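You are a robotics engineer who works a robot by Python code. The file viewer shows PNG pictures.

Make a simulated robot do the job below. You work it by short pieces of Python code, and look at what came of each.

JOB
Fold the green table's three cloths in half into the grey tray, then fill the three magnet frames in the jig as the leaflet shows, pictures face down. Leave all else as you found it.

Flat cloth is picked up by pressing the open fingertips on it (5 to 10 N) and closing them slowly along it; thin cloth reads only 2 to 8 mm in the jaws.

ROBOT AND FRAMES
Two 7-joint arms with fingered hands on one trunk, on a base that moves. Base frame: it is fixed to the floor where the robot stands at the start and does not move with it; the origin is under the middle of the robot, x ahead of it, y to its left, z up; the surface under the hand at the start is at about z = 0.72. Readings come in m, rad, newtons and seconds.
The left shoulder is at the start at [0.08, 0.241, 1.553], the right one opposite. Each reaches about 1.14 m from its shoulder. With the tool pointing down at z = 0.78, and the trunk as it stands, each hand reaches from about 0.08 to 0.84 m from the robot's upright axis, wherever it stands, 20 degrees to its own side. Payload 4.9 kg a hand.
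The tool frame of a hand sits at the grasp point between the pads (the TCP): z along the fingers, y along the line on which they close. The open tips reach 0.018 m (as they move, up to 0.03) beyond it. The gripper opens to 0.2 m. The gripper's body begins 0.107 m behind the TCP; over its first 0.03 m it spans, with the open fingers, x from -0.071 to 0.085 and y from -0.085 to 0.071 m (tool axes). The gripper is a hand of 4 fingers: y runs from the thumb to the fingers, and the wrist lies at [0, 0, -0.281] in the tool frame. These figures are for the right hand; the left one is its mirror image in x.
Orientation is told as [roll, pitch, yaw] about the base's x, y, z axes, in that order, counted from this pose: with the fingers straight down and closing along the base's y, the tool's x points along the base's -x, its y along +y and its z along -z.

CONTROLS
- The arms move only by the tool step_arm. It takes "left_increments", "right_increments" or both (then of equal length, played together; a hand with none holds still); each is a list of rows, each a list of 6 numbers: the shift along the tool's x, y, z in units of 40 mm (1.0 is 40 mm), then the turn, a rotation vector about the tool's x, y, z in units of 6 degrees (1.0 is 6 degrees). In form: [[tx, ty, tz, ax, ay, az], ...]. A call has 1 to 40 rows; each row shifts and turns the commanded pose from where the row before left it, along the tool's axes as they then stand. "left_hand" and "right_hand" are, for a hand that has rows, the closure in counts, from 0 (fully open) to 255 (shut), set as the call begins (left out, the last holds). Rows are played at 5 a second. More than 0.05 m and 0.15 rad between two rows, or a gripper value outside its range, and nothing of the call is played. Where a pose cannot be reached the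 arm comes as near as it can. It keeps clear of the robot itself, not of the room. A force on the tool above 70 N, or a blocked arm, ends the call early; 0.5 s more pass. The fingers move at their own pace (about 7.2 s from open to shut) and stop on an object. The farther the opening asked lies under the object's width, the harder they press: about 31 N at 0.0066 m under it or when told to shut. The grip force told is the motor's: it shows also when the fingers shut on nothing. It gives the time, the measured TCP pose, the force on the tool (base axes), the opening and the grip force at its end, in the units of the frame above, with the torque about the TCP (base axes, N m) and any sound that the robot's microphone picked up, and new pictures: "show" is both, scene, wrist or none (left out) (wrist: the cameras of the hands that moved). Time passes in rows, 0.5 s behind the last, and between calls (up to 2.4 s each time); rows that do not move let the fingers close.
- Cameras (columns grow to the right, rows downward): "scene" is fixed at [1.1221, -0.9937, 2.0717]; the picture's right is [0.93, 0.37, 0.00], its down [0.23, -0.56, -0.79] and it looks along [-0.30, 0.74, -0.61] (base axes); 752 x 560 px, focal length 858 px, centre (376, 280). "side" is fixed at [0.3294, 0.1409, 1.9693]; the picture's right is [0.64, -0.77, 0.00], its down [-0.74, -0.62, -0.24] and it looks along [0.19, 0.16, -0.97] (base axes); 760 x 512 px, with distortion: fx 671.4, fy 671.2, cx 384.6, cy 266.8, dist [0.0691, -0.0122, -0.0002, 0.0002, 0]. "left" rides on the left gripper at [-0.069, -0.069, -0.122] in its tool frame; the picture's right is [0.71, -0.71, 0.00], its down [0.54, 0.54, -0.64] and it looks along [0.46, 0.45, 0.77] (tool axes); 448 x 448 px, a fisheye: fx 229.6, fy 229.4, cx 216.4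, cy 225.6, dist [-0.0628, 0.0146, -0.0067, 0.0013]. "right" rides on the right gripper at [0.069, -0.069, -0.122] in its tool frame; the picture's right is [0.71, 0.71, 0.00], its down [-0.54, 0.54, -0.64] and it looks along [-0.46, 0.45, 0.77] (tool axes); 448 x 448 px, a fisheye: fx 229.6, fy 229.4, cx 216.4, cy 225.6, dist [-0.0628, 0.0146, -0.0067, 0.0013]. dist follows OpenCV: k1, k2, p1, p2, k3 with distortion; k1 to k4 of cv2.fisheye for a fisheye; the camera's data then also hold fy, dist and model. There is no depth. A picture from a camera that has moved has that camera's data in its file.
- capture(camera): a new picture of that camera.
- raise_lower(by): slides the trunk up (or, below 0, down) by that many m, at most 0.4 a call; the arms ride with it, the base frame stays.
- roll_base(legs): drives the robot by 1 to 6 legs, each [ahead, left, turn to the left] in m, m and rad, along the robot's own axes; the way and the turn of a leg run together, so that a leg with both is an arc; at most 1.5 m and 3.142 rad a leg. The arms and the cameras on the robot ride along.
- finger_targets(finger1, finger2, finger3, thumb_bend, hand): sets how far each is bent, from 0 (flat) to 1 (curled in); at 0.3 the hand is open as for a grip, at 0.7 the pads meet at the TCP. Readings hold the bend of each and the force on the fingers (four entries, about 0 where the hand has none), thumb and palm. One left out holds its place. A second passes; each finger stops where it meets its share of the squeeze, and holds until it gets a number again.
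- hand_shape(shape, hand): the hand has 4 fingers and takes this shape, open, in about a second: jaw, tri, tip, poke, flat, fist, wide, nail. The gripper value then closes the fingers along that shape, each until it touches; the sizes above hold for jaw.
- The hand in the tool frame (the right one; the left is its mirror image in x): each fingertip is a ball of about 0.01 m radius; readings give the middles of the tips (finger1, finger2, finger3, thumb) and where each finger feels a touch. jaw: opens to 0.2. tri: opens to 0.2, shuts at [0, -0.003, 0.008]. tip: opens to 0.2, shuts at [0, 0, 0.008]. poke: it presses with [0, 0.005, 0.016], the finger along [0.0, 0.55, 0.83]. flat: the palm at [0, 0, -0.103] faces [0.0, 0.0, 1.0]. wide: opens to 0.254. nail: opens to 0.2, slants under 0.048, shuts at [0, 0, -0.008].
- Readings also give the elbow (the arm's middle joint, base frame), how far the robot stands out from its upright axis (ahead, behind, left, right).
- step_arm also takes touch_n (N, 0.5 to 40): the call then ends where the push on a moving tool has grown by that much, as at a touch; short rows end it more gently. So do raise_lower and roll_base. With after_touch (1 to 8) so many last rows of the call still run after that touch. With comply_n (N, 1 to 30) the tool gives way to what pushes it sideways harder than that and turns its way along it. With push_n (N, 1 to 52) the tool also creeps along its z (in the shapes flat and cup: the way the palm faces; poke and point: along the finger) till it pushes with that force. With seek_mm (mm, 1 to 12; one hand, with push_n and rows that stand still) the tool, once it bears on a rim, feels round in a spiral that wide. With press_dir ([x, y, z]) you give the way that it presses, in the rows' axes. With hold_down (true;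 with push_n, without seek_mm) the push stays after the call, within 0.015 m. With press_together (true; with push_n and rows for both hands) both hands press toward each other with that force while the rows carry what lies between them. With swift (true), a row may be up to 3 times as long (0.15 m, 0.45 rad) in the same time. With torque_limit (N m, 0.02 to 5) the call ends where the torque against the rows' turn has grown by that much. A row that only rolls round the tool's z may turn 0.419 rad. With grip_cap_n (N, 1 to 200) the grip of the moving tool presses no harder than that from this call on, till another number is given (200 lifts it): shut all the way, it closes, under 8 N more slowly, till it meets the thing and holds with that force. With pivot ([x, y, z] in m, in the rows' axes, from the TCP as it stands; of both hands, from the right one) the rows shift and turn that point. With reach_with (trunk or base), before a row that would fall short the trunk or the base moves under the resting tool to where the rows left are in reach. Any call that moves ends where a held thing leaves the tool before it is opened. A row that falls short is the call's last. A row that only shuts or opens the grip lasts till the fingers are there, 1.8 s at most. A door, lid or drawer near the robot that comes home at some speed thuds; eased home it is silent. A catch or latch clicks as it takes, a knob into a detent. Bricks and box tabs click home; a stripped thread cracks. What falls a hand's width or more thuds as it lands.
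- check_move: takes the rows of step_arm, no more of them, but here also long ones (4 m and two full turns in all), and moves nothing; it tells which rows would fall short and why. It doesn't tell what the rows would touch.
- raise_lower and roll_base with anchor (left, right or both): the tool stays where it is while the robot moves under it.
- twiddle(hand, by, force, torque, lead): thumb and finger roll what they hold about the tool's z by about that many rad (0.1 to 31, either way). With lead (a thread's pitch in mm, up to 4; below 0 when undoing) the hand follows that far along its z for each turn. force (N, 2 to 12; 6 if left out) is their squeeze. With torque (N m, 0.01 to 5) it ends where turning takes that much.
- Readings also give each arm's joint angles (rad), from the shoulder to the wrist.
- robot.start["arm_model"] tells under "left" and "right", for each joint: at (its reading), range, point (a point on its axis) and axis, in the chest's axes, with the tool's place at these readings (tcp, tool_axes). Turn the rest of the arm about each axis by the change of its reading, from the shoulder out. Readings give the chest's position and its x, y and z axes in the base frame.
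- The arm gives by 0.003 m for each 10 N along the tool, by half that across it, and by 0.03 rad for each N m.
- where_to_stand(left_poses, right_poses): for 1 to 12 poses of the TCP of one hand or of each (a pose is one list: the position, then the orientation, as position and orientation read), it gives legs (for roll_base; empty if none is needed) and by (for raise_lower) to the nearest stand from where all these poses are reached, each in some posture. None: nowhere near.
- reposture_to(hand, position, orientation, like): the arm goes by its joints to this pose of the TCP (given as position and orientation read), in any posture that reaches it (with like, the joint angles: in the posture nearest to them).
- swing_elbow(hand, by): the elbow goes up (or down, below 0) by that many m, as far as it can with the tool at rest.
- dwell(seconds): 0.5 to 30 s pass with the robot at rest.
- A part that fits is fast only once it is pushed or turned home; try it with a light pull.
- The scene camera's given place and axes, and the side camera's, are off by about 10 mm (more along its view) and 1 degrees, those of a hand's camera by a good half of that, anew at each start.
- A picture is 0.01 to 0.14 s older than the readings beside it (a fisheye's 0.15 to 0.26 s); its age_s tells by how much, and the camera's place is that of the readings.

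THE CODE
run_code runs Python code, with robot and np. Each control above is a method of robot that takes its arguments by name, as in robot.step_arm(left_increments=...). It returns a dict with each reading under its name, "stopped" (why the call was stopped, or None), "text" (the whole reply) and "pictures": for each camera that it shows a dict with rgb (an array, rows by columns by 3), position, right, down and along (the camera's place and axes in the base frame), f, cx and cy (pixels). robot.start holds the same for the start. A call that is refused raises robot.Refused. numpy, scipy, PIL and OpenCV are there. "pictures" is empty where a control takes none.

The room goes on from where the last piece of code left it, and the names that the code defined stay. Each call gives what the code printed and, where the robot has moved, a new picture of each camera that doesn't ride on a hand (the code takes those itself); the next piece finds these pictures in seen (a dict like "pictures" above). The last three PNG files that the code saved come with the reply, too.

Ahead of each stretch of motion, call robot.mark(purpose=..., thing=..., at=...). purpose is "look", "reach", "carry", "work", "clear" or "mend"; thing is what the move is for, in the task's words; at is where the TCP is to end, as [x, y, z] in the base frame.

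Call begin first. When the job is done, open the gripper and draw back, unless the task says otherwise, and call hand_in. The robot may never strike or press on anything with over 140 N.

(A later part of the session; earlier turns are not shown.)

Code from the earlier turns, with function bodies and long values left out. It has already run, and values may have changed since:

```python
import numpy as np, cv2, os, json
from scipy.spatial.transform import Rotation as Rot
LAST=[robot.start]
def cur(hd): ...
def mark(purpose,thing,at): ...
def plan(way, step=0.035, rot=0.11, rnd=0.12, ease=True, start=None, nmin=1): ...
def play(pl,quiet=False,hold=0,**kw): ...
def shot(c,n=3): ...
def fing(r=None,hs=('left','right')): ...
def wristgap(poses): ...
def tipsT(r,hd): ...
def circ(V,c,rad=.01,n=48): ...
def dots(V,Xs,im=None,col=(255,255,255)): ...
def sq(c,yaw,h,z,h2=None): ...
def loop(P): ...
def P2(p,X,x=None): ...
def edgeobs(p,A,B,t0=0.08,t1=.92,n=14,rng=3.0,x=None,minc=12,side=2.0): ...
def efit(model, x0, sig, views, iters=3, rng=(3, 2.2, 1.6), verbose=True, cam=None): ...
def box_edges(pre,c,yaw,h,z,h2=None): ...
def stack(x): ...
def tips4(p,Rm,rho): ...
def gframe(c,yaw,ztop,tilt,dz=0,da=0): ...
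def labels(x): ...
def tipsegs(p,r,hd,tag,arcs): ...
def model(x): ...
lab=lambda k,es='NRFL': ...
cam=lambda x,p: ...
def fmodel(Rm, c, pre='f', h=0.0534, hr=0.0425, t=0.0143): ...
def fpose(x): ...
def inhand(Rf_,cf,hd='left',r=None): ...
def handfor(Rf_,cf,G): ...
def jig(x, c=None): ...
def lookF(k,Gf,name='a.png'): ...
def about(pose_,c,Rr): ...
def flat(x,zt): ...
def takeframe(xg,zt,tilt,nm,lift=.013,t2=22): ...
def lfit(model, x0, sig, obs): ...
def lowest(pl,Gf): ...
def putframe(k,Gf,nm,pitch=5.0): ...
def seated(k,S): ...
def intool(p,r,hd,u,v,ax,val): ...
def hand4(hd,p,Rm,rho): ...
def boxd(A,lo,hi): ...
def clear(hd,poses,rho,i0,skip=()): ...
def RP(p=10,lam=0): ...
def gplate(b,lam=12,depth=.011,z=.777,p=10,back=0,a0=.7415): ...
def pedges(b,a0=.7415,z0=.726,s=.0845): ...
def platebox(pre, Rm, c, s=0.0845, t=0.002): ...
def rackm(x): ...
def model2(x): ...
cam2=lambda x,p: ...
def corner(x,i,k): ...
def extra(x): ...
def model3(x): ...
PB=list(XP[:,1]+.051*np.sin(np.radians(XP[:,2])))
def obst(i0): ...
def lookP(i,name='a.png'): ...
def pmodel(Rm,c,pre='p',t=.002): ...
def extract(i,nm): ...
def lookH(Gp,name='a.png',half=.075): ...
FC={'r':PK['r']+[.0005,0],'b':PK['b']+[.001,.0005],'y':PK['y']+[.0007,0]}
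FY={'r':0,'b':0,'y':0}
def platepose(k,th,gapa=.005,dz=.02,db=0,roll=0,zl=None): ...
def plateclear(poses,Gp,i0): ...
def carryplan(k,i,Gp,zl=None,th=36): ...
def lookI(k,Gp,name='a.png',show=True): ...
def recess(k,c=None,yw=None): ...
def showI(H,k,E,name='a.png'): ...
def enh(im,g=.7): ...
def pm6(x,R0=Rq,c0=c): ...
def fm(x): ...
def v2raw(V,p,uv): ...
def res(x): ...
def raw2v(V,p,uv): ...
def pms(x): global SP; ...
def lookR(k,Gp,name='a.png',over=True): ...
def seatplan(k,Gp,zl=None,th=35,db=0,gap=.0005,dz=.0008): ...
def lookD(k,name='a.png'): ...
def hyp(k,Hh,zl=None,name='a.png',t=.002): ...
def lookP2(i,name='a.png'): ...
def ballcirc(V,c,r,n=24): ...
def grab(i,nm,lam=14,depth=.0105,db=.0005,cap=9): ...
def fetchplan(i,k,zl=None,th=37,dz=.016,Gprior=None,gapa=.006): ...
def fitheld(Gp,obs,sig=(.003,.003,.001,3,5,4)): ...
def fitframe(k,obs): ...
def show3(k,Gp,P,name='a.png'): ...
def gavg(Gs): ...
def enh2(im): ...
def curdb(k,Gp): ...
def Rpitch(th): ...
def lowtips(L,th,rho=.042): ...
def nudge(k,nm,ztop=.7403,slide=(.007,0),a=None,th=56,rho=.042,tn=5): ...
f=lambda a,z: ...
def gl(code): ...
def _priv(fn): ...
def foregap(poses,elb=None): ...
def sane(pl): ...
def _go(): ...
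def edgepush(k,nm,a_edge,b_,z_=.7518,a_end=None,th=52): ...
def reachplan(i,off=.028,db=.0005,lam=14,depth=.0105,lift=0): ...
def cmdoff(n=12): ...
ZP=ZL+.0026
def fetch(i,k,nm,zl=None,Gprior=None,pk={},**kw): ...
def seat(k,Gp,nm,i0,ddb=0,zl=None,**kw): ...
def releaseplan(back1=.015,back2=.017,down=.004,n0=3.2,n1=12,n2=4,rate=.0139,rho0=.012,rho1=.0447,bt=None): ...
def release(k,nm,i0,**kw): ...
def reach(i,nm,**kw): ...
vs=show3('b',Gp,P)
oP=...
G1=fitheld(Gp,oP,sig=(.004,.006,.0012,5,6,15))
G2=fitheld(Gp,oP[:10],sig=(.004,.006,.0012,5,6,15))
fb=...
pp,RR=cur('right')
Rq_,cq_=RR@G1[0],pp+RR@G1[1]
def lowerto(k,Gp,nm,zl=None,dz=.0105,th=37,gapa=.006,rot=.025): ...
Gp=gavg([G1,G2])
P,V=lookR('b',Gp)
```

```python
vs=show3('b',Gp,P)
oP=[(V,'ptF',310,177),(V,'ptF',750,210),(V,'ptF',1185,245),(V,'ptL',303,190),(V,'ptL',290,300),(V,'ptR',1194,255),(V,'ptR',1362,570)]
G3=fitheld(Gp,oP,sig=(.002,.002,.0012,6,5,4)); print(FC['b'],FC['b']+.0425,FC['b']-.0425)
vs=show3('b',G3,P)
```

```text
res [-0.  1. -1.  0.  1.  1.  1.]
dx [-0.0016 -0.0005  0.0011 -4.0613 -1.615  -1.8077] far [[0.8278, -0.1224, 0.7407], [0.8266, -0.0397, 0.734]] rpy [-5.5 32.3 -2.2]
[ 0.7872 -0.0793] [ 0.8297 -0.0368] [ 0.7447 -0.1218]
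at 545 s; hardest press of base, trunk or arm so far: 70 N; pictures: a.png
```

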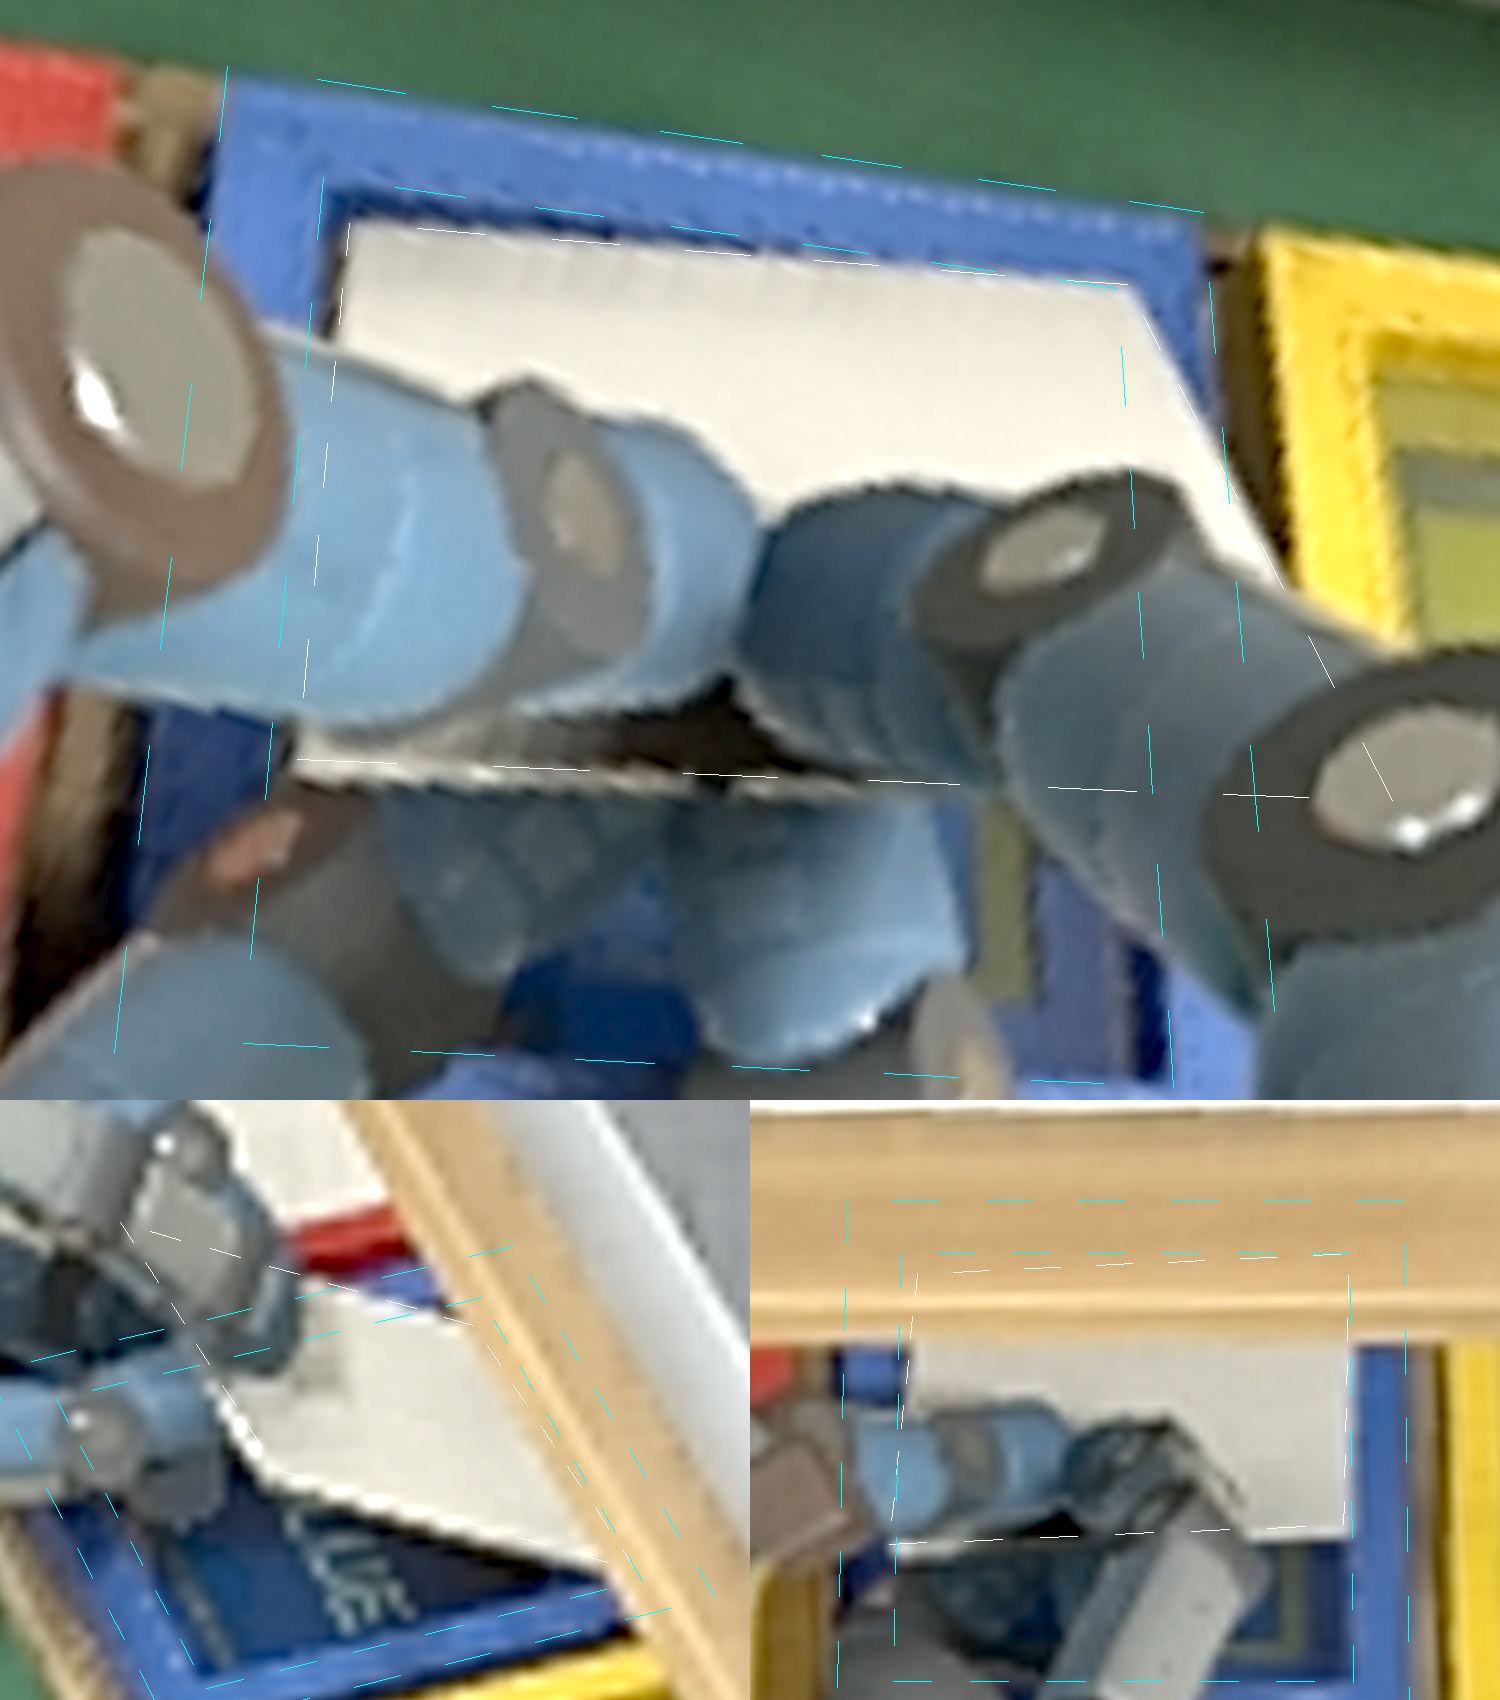

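```python
FC['b']=np.array([.7861,-.0793])
def _go():
    pp,RR=cur('right'); Ra,ca=RR@Gp[0],pp+RR@Gp[1]; G4=inhand(*pm6(np.array([-.0014,-.0004,.0003,-.8,-.3,-1.5]),Ra,ca),'right')
    W=[platepose('b',34,gapa=.0062,dz=.0058,db=-.0008,roll=-6,zl=ZP),platepose('b',34,gapa=.0062,dz=.0058,db=.0014,roll=-6,zl=ZP),platepose('b',34,gapa=.0045,dz=.002,db=.001,roll=-.5,zl=ZP),platepose('b',34,gapa=.0012,dz=.001,db=.0008,zl=ZP)]
    way=[handfor(*w_,G4) for w_ in W]
    for w_,h_ in zip(W,way): print(np.array(pmodel(*w_)['pbF']).round(4).tolist(),(h_[0]-pp).round(4),np.degrees(Rot.from_matrix(h_[1]@RR.T).as_rotvec()).round(1))
    pl=plan({'right':way},step=[.002,.001,.0015,.0015],rot=.03,rnd=.04); P_=pl['right'][1]; print(len(P_),clear('right',P_,.012,5),sane(pl)); return pl,G4
pl,G4=_go()
```

```text
[[0.8252, -0.1215, 0.7418], [0.8206, -0.039, 0.7346]] [-0.0037 -0.0016  0.0028] [-3.2  0.3  3.9]
[[0.8252, -0.1193, 0.7418], [0.8206, -0.0368, 0.7346]] [-0.0037  0.0006  0.0028] [-3.2  0.3  3.9]
[[0.8246, -0.1199, 0.7347], [0.8246, -0.037, 0.7341]] [-0.0014  0.0002 -0.    ] [1.3 0.3 0.8]
[[0.8277, -0.1202, 0.7334], [0.8281, -0.0372, 0.7334]] [ 0.002   0.     -0.0009] [1.7 0.2 0.5]
13 {'table': 0.0269, 'jig': 0.0169, 'frames': 0.0067} 0.0025
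at 545 s; hardest press of base, trunk or arm so far: 70 N; pictures: scene, side
```

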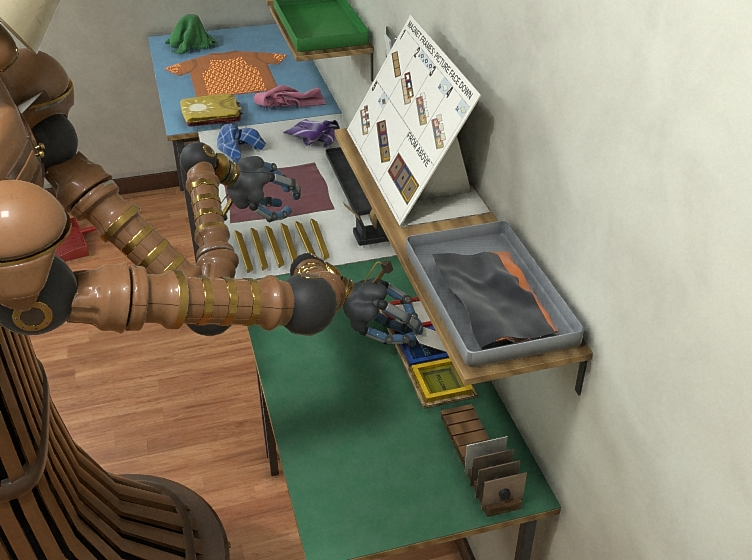

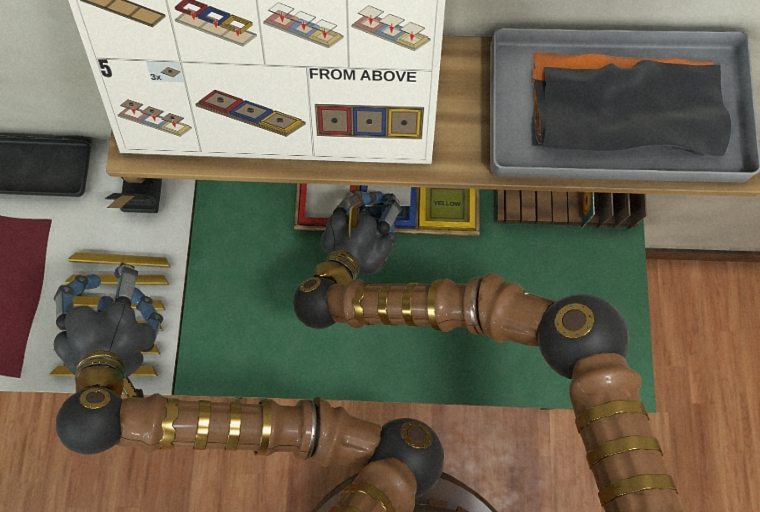

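```python
def _go():
    pp,RR=cur('right'); off=cmdoff(); print('off',off.round(4))
    W=[platepose('b',34,gapa=.0062,dz=.0058,db=-.0008,roll=-6,zl=ZP),platepose('b',34,gapa=.0062,dz=.0058,db=.0012,roll=-6,zl=ZP)]
    way=[handfor(*w_,G4) for w_ in W]
    pl=plan({'right':way},step=[.002,.001],rot=.03,rnd=.04,start={'right':(pp+off,RR)}); print(len(pl['right'][0]),sane(pl),way[-1][0]); return pl
pl=_go(); mark('mend','second picture caught on the blue frame\'s shoulder',pl['right'][1][-1][0]); r=play(pl,touch_n=10); fing(hs=['right'])
P,V=lookR('b',G4)
```

```text
off [ 0.0024 -0.0011 -0.0006]
8 0.0008 [ 0.7565 -0.0659  0.7813]
t 546.5 stopped: None
  right p [ 0.7564 -0.0656  0.7816] z [ 0.802 -0.297 -0.518] y [-0.559 -0.678 -0.478] F [-0.5  1.1 -1.3] w 0.0058 g 5.9 elb [ 0.47 -0.34  1.14] q [-0.04  1.27 -2.04  1.35  0.38 -1.54 -1.97]
  >> right joints allow a turn about the tool's z of: [5.934, -1.396]
  >> hardest press of base, trunk or arm so far: 70 N
  >> stops so far: 1
   right ff [4.3, 0.0, 11.3, 0.0, 7.8, 0.0] tips [[0.0141, -0.001, 0.0069], [0.0004, 0.0102, 0.0082], [-0.0101, -0.0002, 0.0079], [-0.0004, -0.0122, 0.0083]]
at 547 s; hardest press of base, trunk or arm so far: 70 N; pictures: scene, side, a.png
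```

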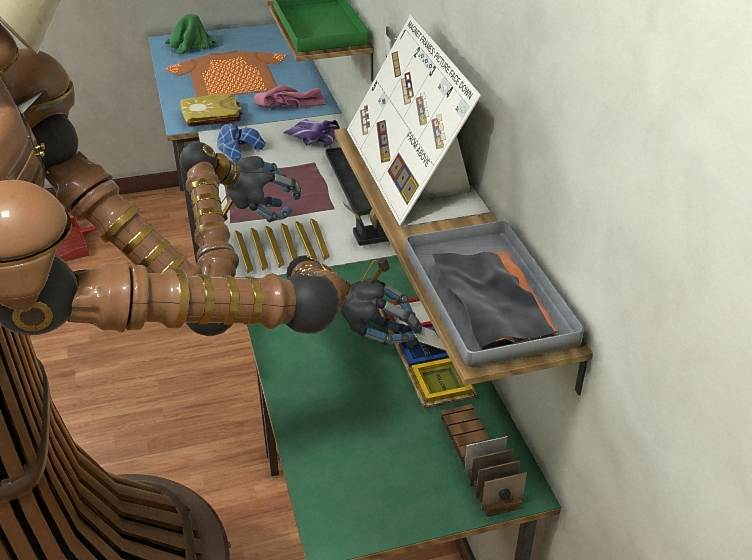

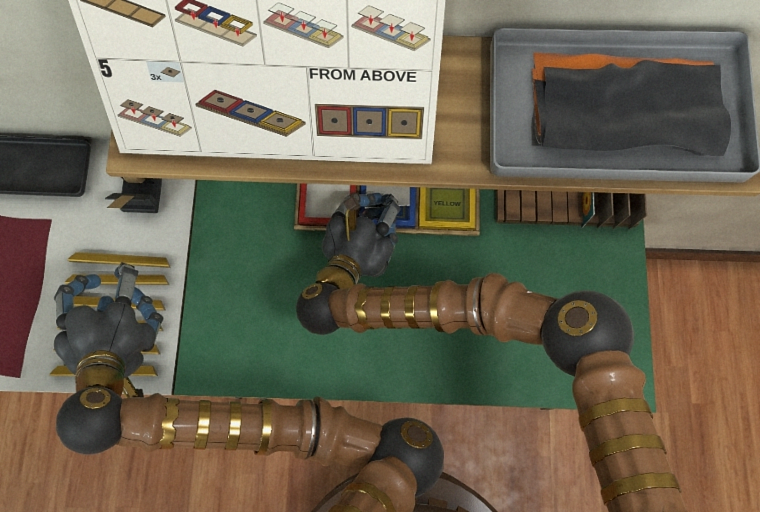

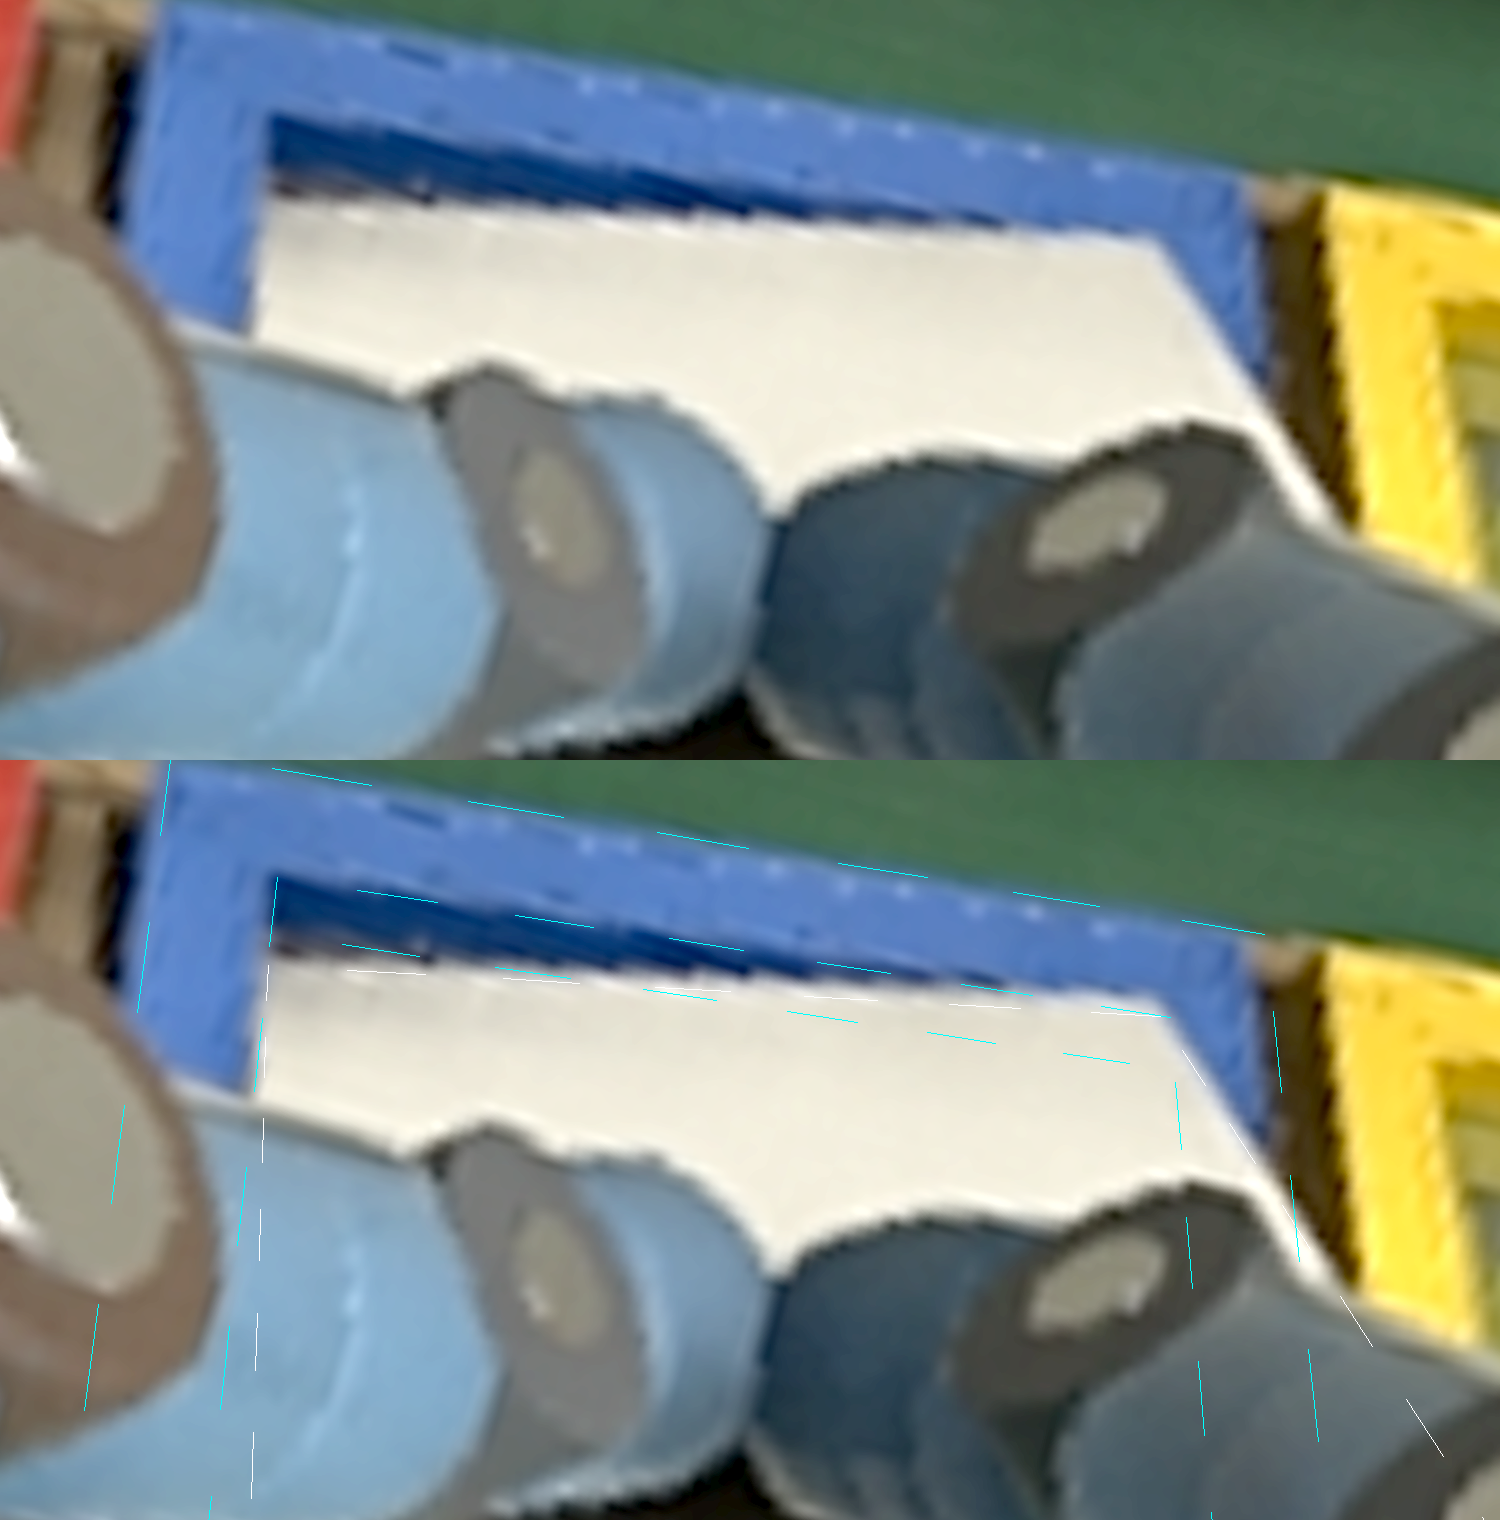

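```python
def _go():
    d0=curdb('b',G4); print(d0)
    W=[platepose('b',34,gapa=.0055,dz=.002,db=d0+.0002,roll=-.5,zl=ZP),platepose('b',34,gapa=.002,dz=.0008,db=d0,roll=.5,zl=ZP)]
    way=[handfor(*w_,G4) for w_ in W]
    pl=plan({'right':way},step=.0015,rot=.03,rnd=.04); print(len(pl['right'][0]),sane(pl),clear('right',pl['right'][1],.012,5)); return pl
pl=_go(); mark('carry','second picture into the blue frame',pl['right'][1][-1][0]); r=play(pl,touch_n=8); fing(hs=['right'])
FC['b']=FC['b']+[0,.0012]
P,V=lookR('b',G4)
```

```text
0.001319299907844341
8 0.0008 {'table': 0.027, 'jig': 0.017, 'frames': 0.0068}
t 548.5 stopped: None
  right p [ 0.7612 -0.066   0.7778] z [ 0.784 -0.295 -0.546] y [-0.598 -0.594 -0.538] F [-1.6  1.1 -0.6] w 0.0058 g 6.2 elb [ 0.47 -0.34  1.13] q [-0.03  1.25 -1.99  1.34  0.38 -1.53 -1.91]
  >> right joints allow a turn about the tool's z of: [5.76, -1.396]
  >> hardest press of base, trunk or arm so far: 70 N
  >> stops so far: 1
   right ff [4.3, 0.0, 11.3, 0.0, 7.9, 0.1] tips [[0.0141, -0.001, 0.0069], [0.0004, 0.0102, 0.0082], [-0.0101, -0.0002, 0.0079], [-0.0004, -0.0122, 0.0083]]
at 548 s; hardest press of base, trunk or arm so far: 70 N; pictures: scene, side, a.png
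```

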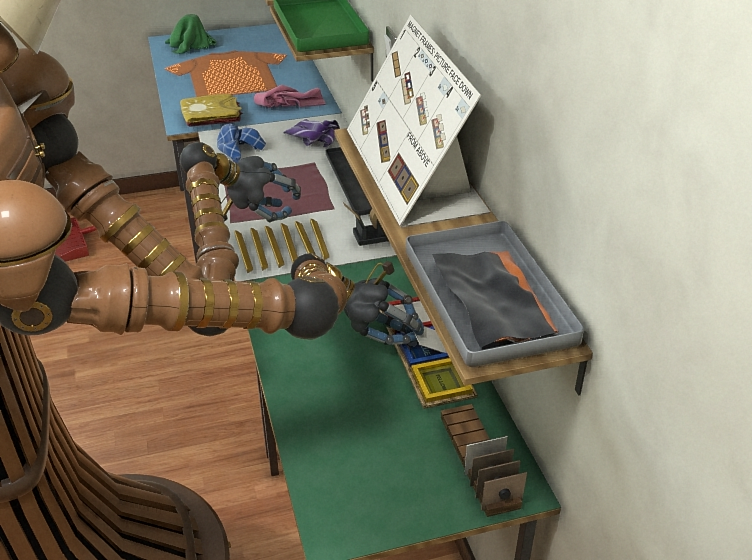

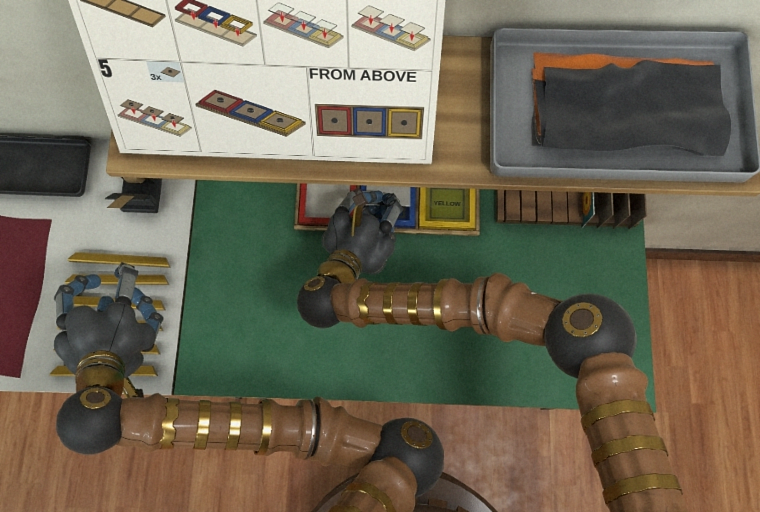

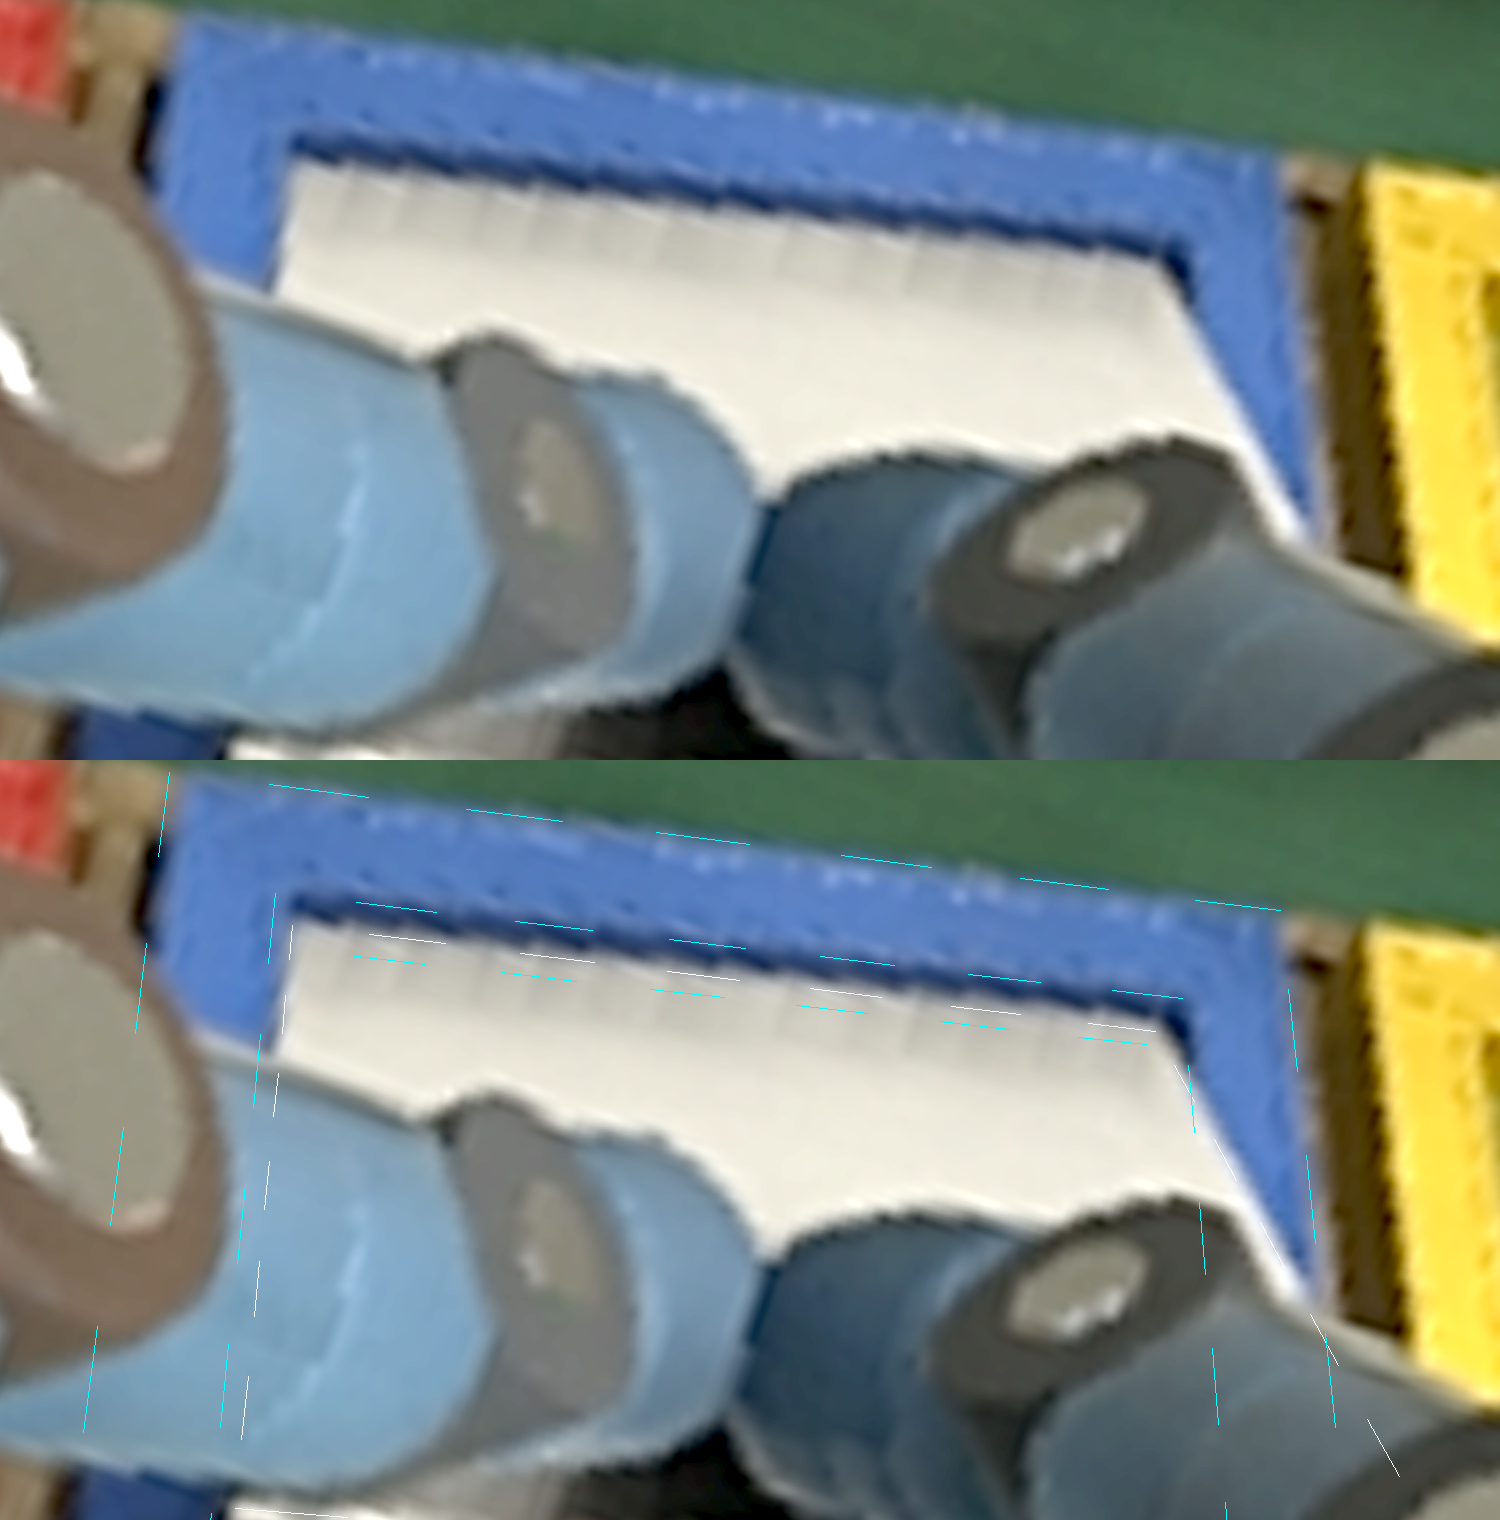

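```python
GpM4=G4
r=release('b','second picture in the blue frame',5,back1=.015,down=.002)
H={c_:shot(c_,10) for c_ in('right','side','scene')}; vs=hyp('b',H,zl=ZP+.0008)
```

```text
{'table': 0.0262, 'jig': 0.0162, 'frames': 0.006} 0.0012 [[0.7623, -0.0662, 0.7788], [0.7633, -0.0665, 0.7797], [0.7644, -0.0667, 0.7807], [0.7641, -0.0677, 0.7824], [0.7634, -0.0689, 0.784]]
t 551.9 stopped: None
  right p [ 0.7424 -0.0768  0.7945] z [ 0.83   0.    -0.557] y [-0.394 -0.707 -0.588] F [ 1.   2.3 -0.3] w 0.0691 g 0.0 elb [ 0.48 -0.43  1.16] q [ 0.18  1.34 -2.11  1.64  0.23 -1.33 -1.91]
  >> right joints allow a turn about the tool's z of: [6.109, -1.571]
  >> hardest press of base, trunk or arm so far: 70 N
  >> stops so far: 1
   right ff [0.0, 0.1, 0.0, 0.1, 0.0, 0.0] tips [[0.0443, 0.0001, 0.0069], [0.0005, 0.0449, 0.0076], [-0.0439, 0.0001, 0.0082], [-0.0007, -0.0443, 0.0086]]
at 552 s; hardest press of base, trunk or arm so far: 70 N; pictures: scene, side, a.png
```

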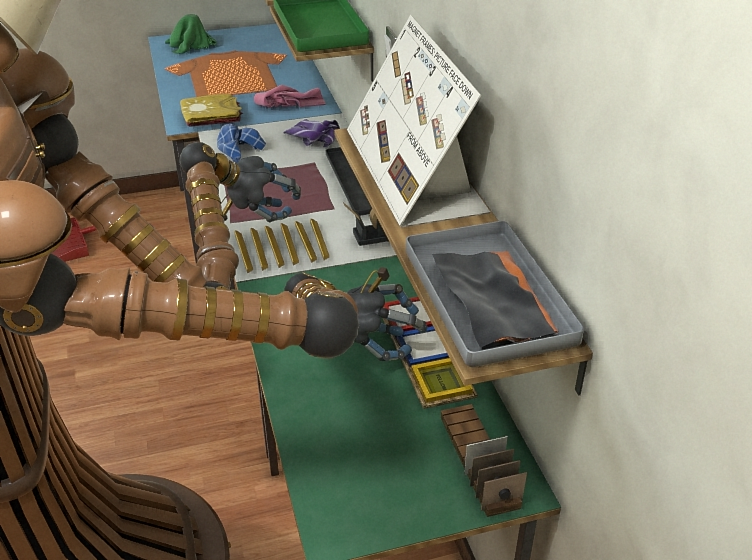

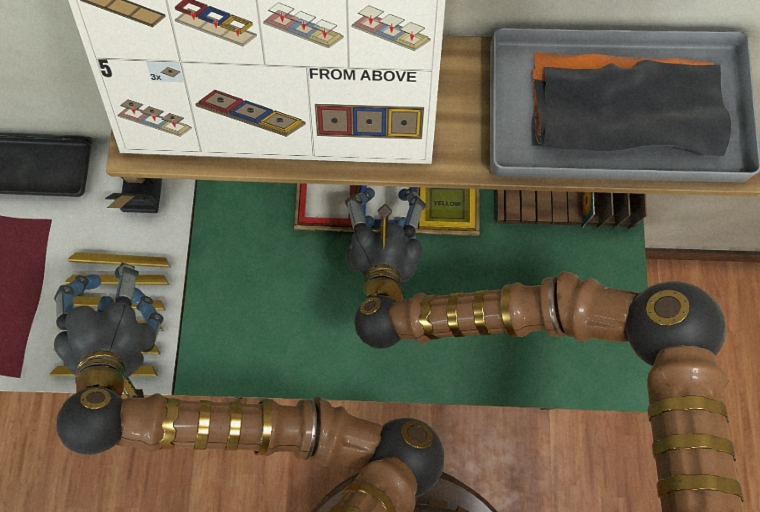

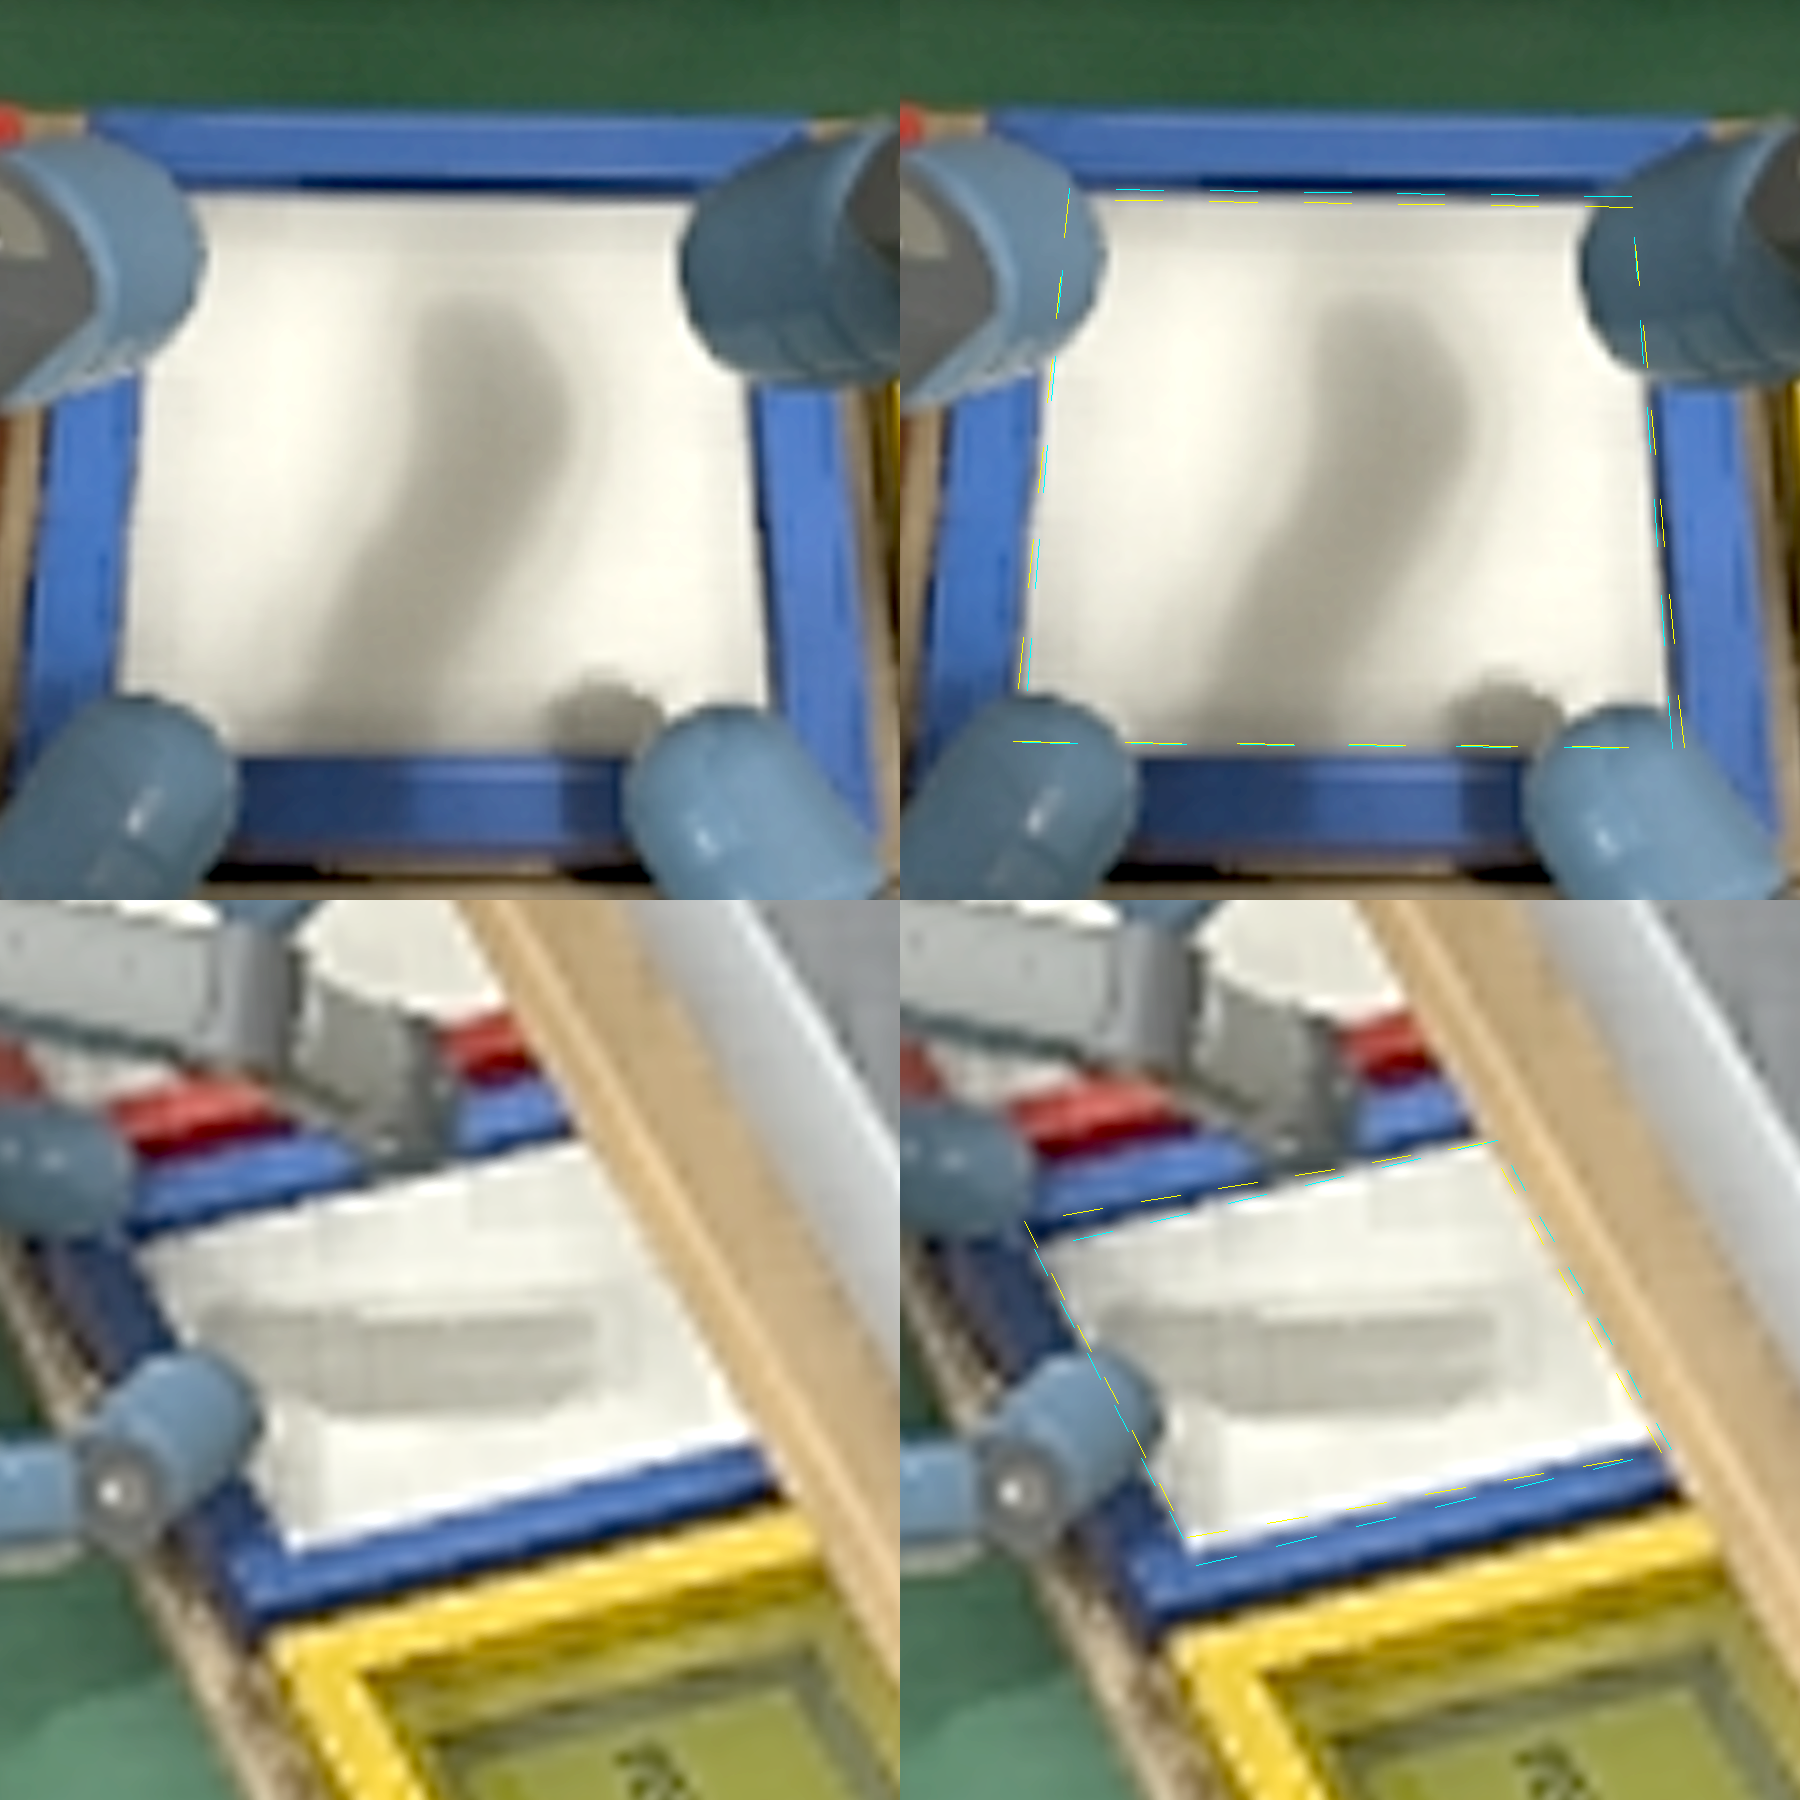

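```python
PB[5]=-.4512
H,V,V2=reach(5,'third picture',db=-.0008)
```

```text
17 {'table': 0.0113, 'jig': 0.0214, 'frames': 0.0112, 'rack': 0.022, 'p5': 0.0059, 'p6': 0.0147} 0.14 0.0026 [ 0.7474 -0.4501  0.7784]
t 556.3 stopped: None
  right p [ 0.7211 -0.4505  0.7787] z [ 0.956 -0.235 -0.177] y [ 0.048  0.719 -0.694] F [-1.3  1.  -1.6] w 0.0202 g 0.1 elb [ 0.23 -0.69  1.01] q [ 1.11  0.95 -2.21  1.77 -0.74 -1.23 -0.45]
  >> right joints allow a turn about the tool's z of: [4.189, -2.967]
  >> hardest press of base, trunk or arm so far: 70 N
  >> stops so far: 1
at 556 s; hardest press of base, trunk or arm so far: 70 N; pictures: scene, side, a.png
```

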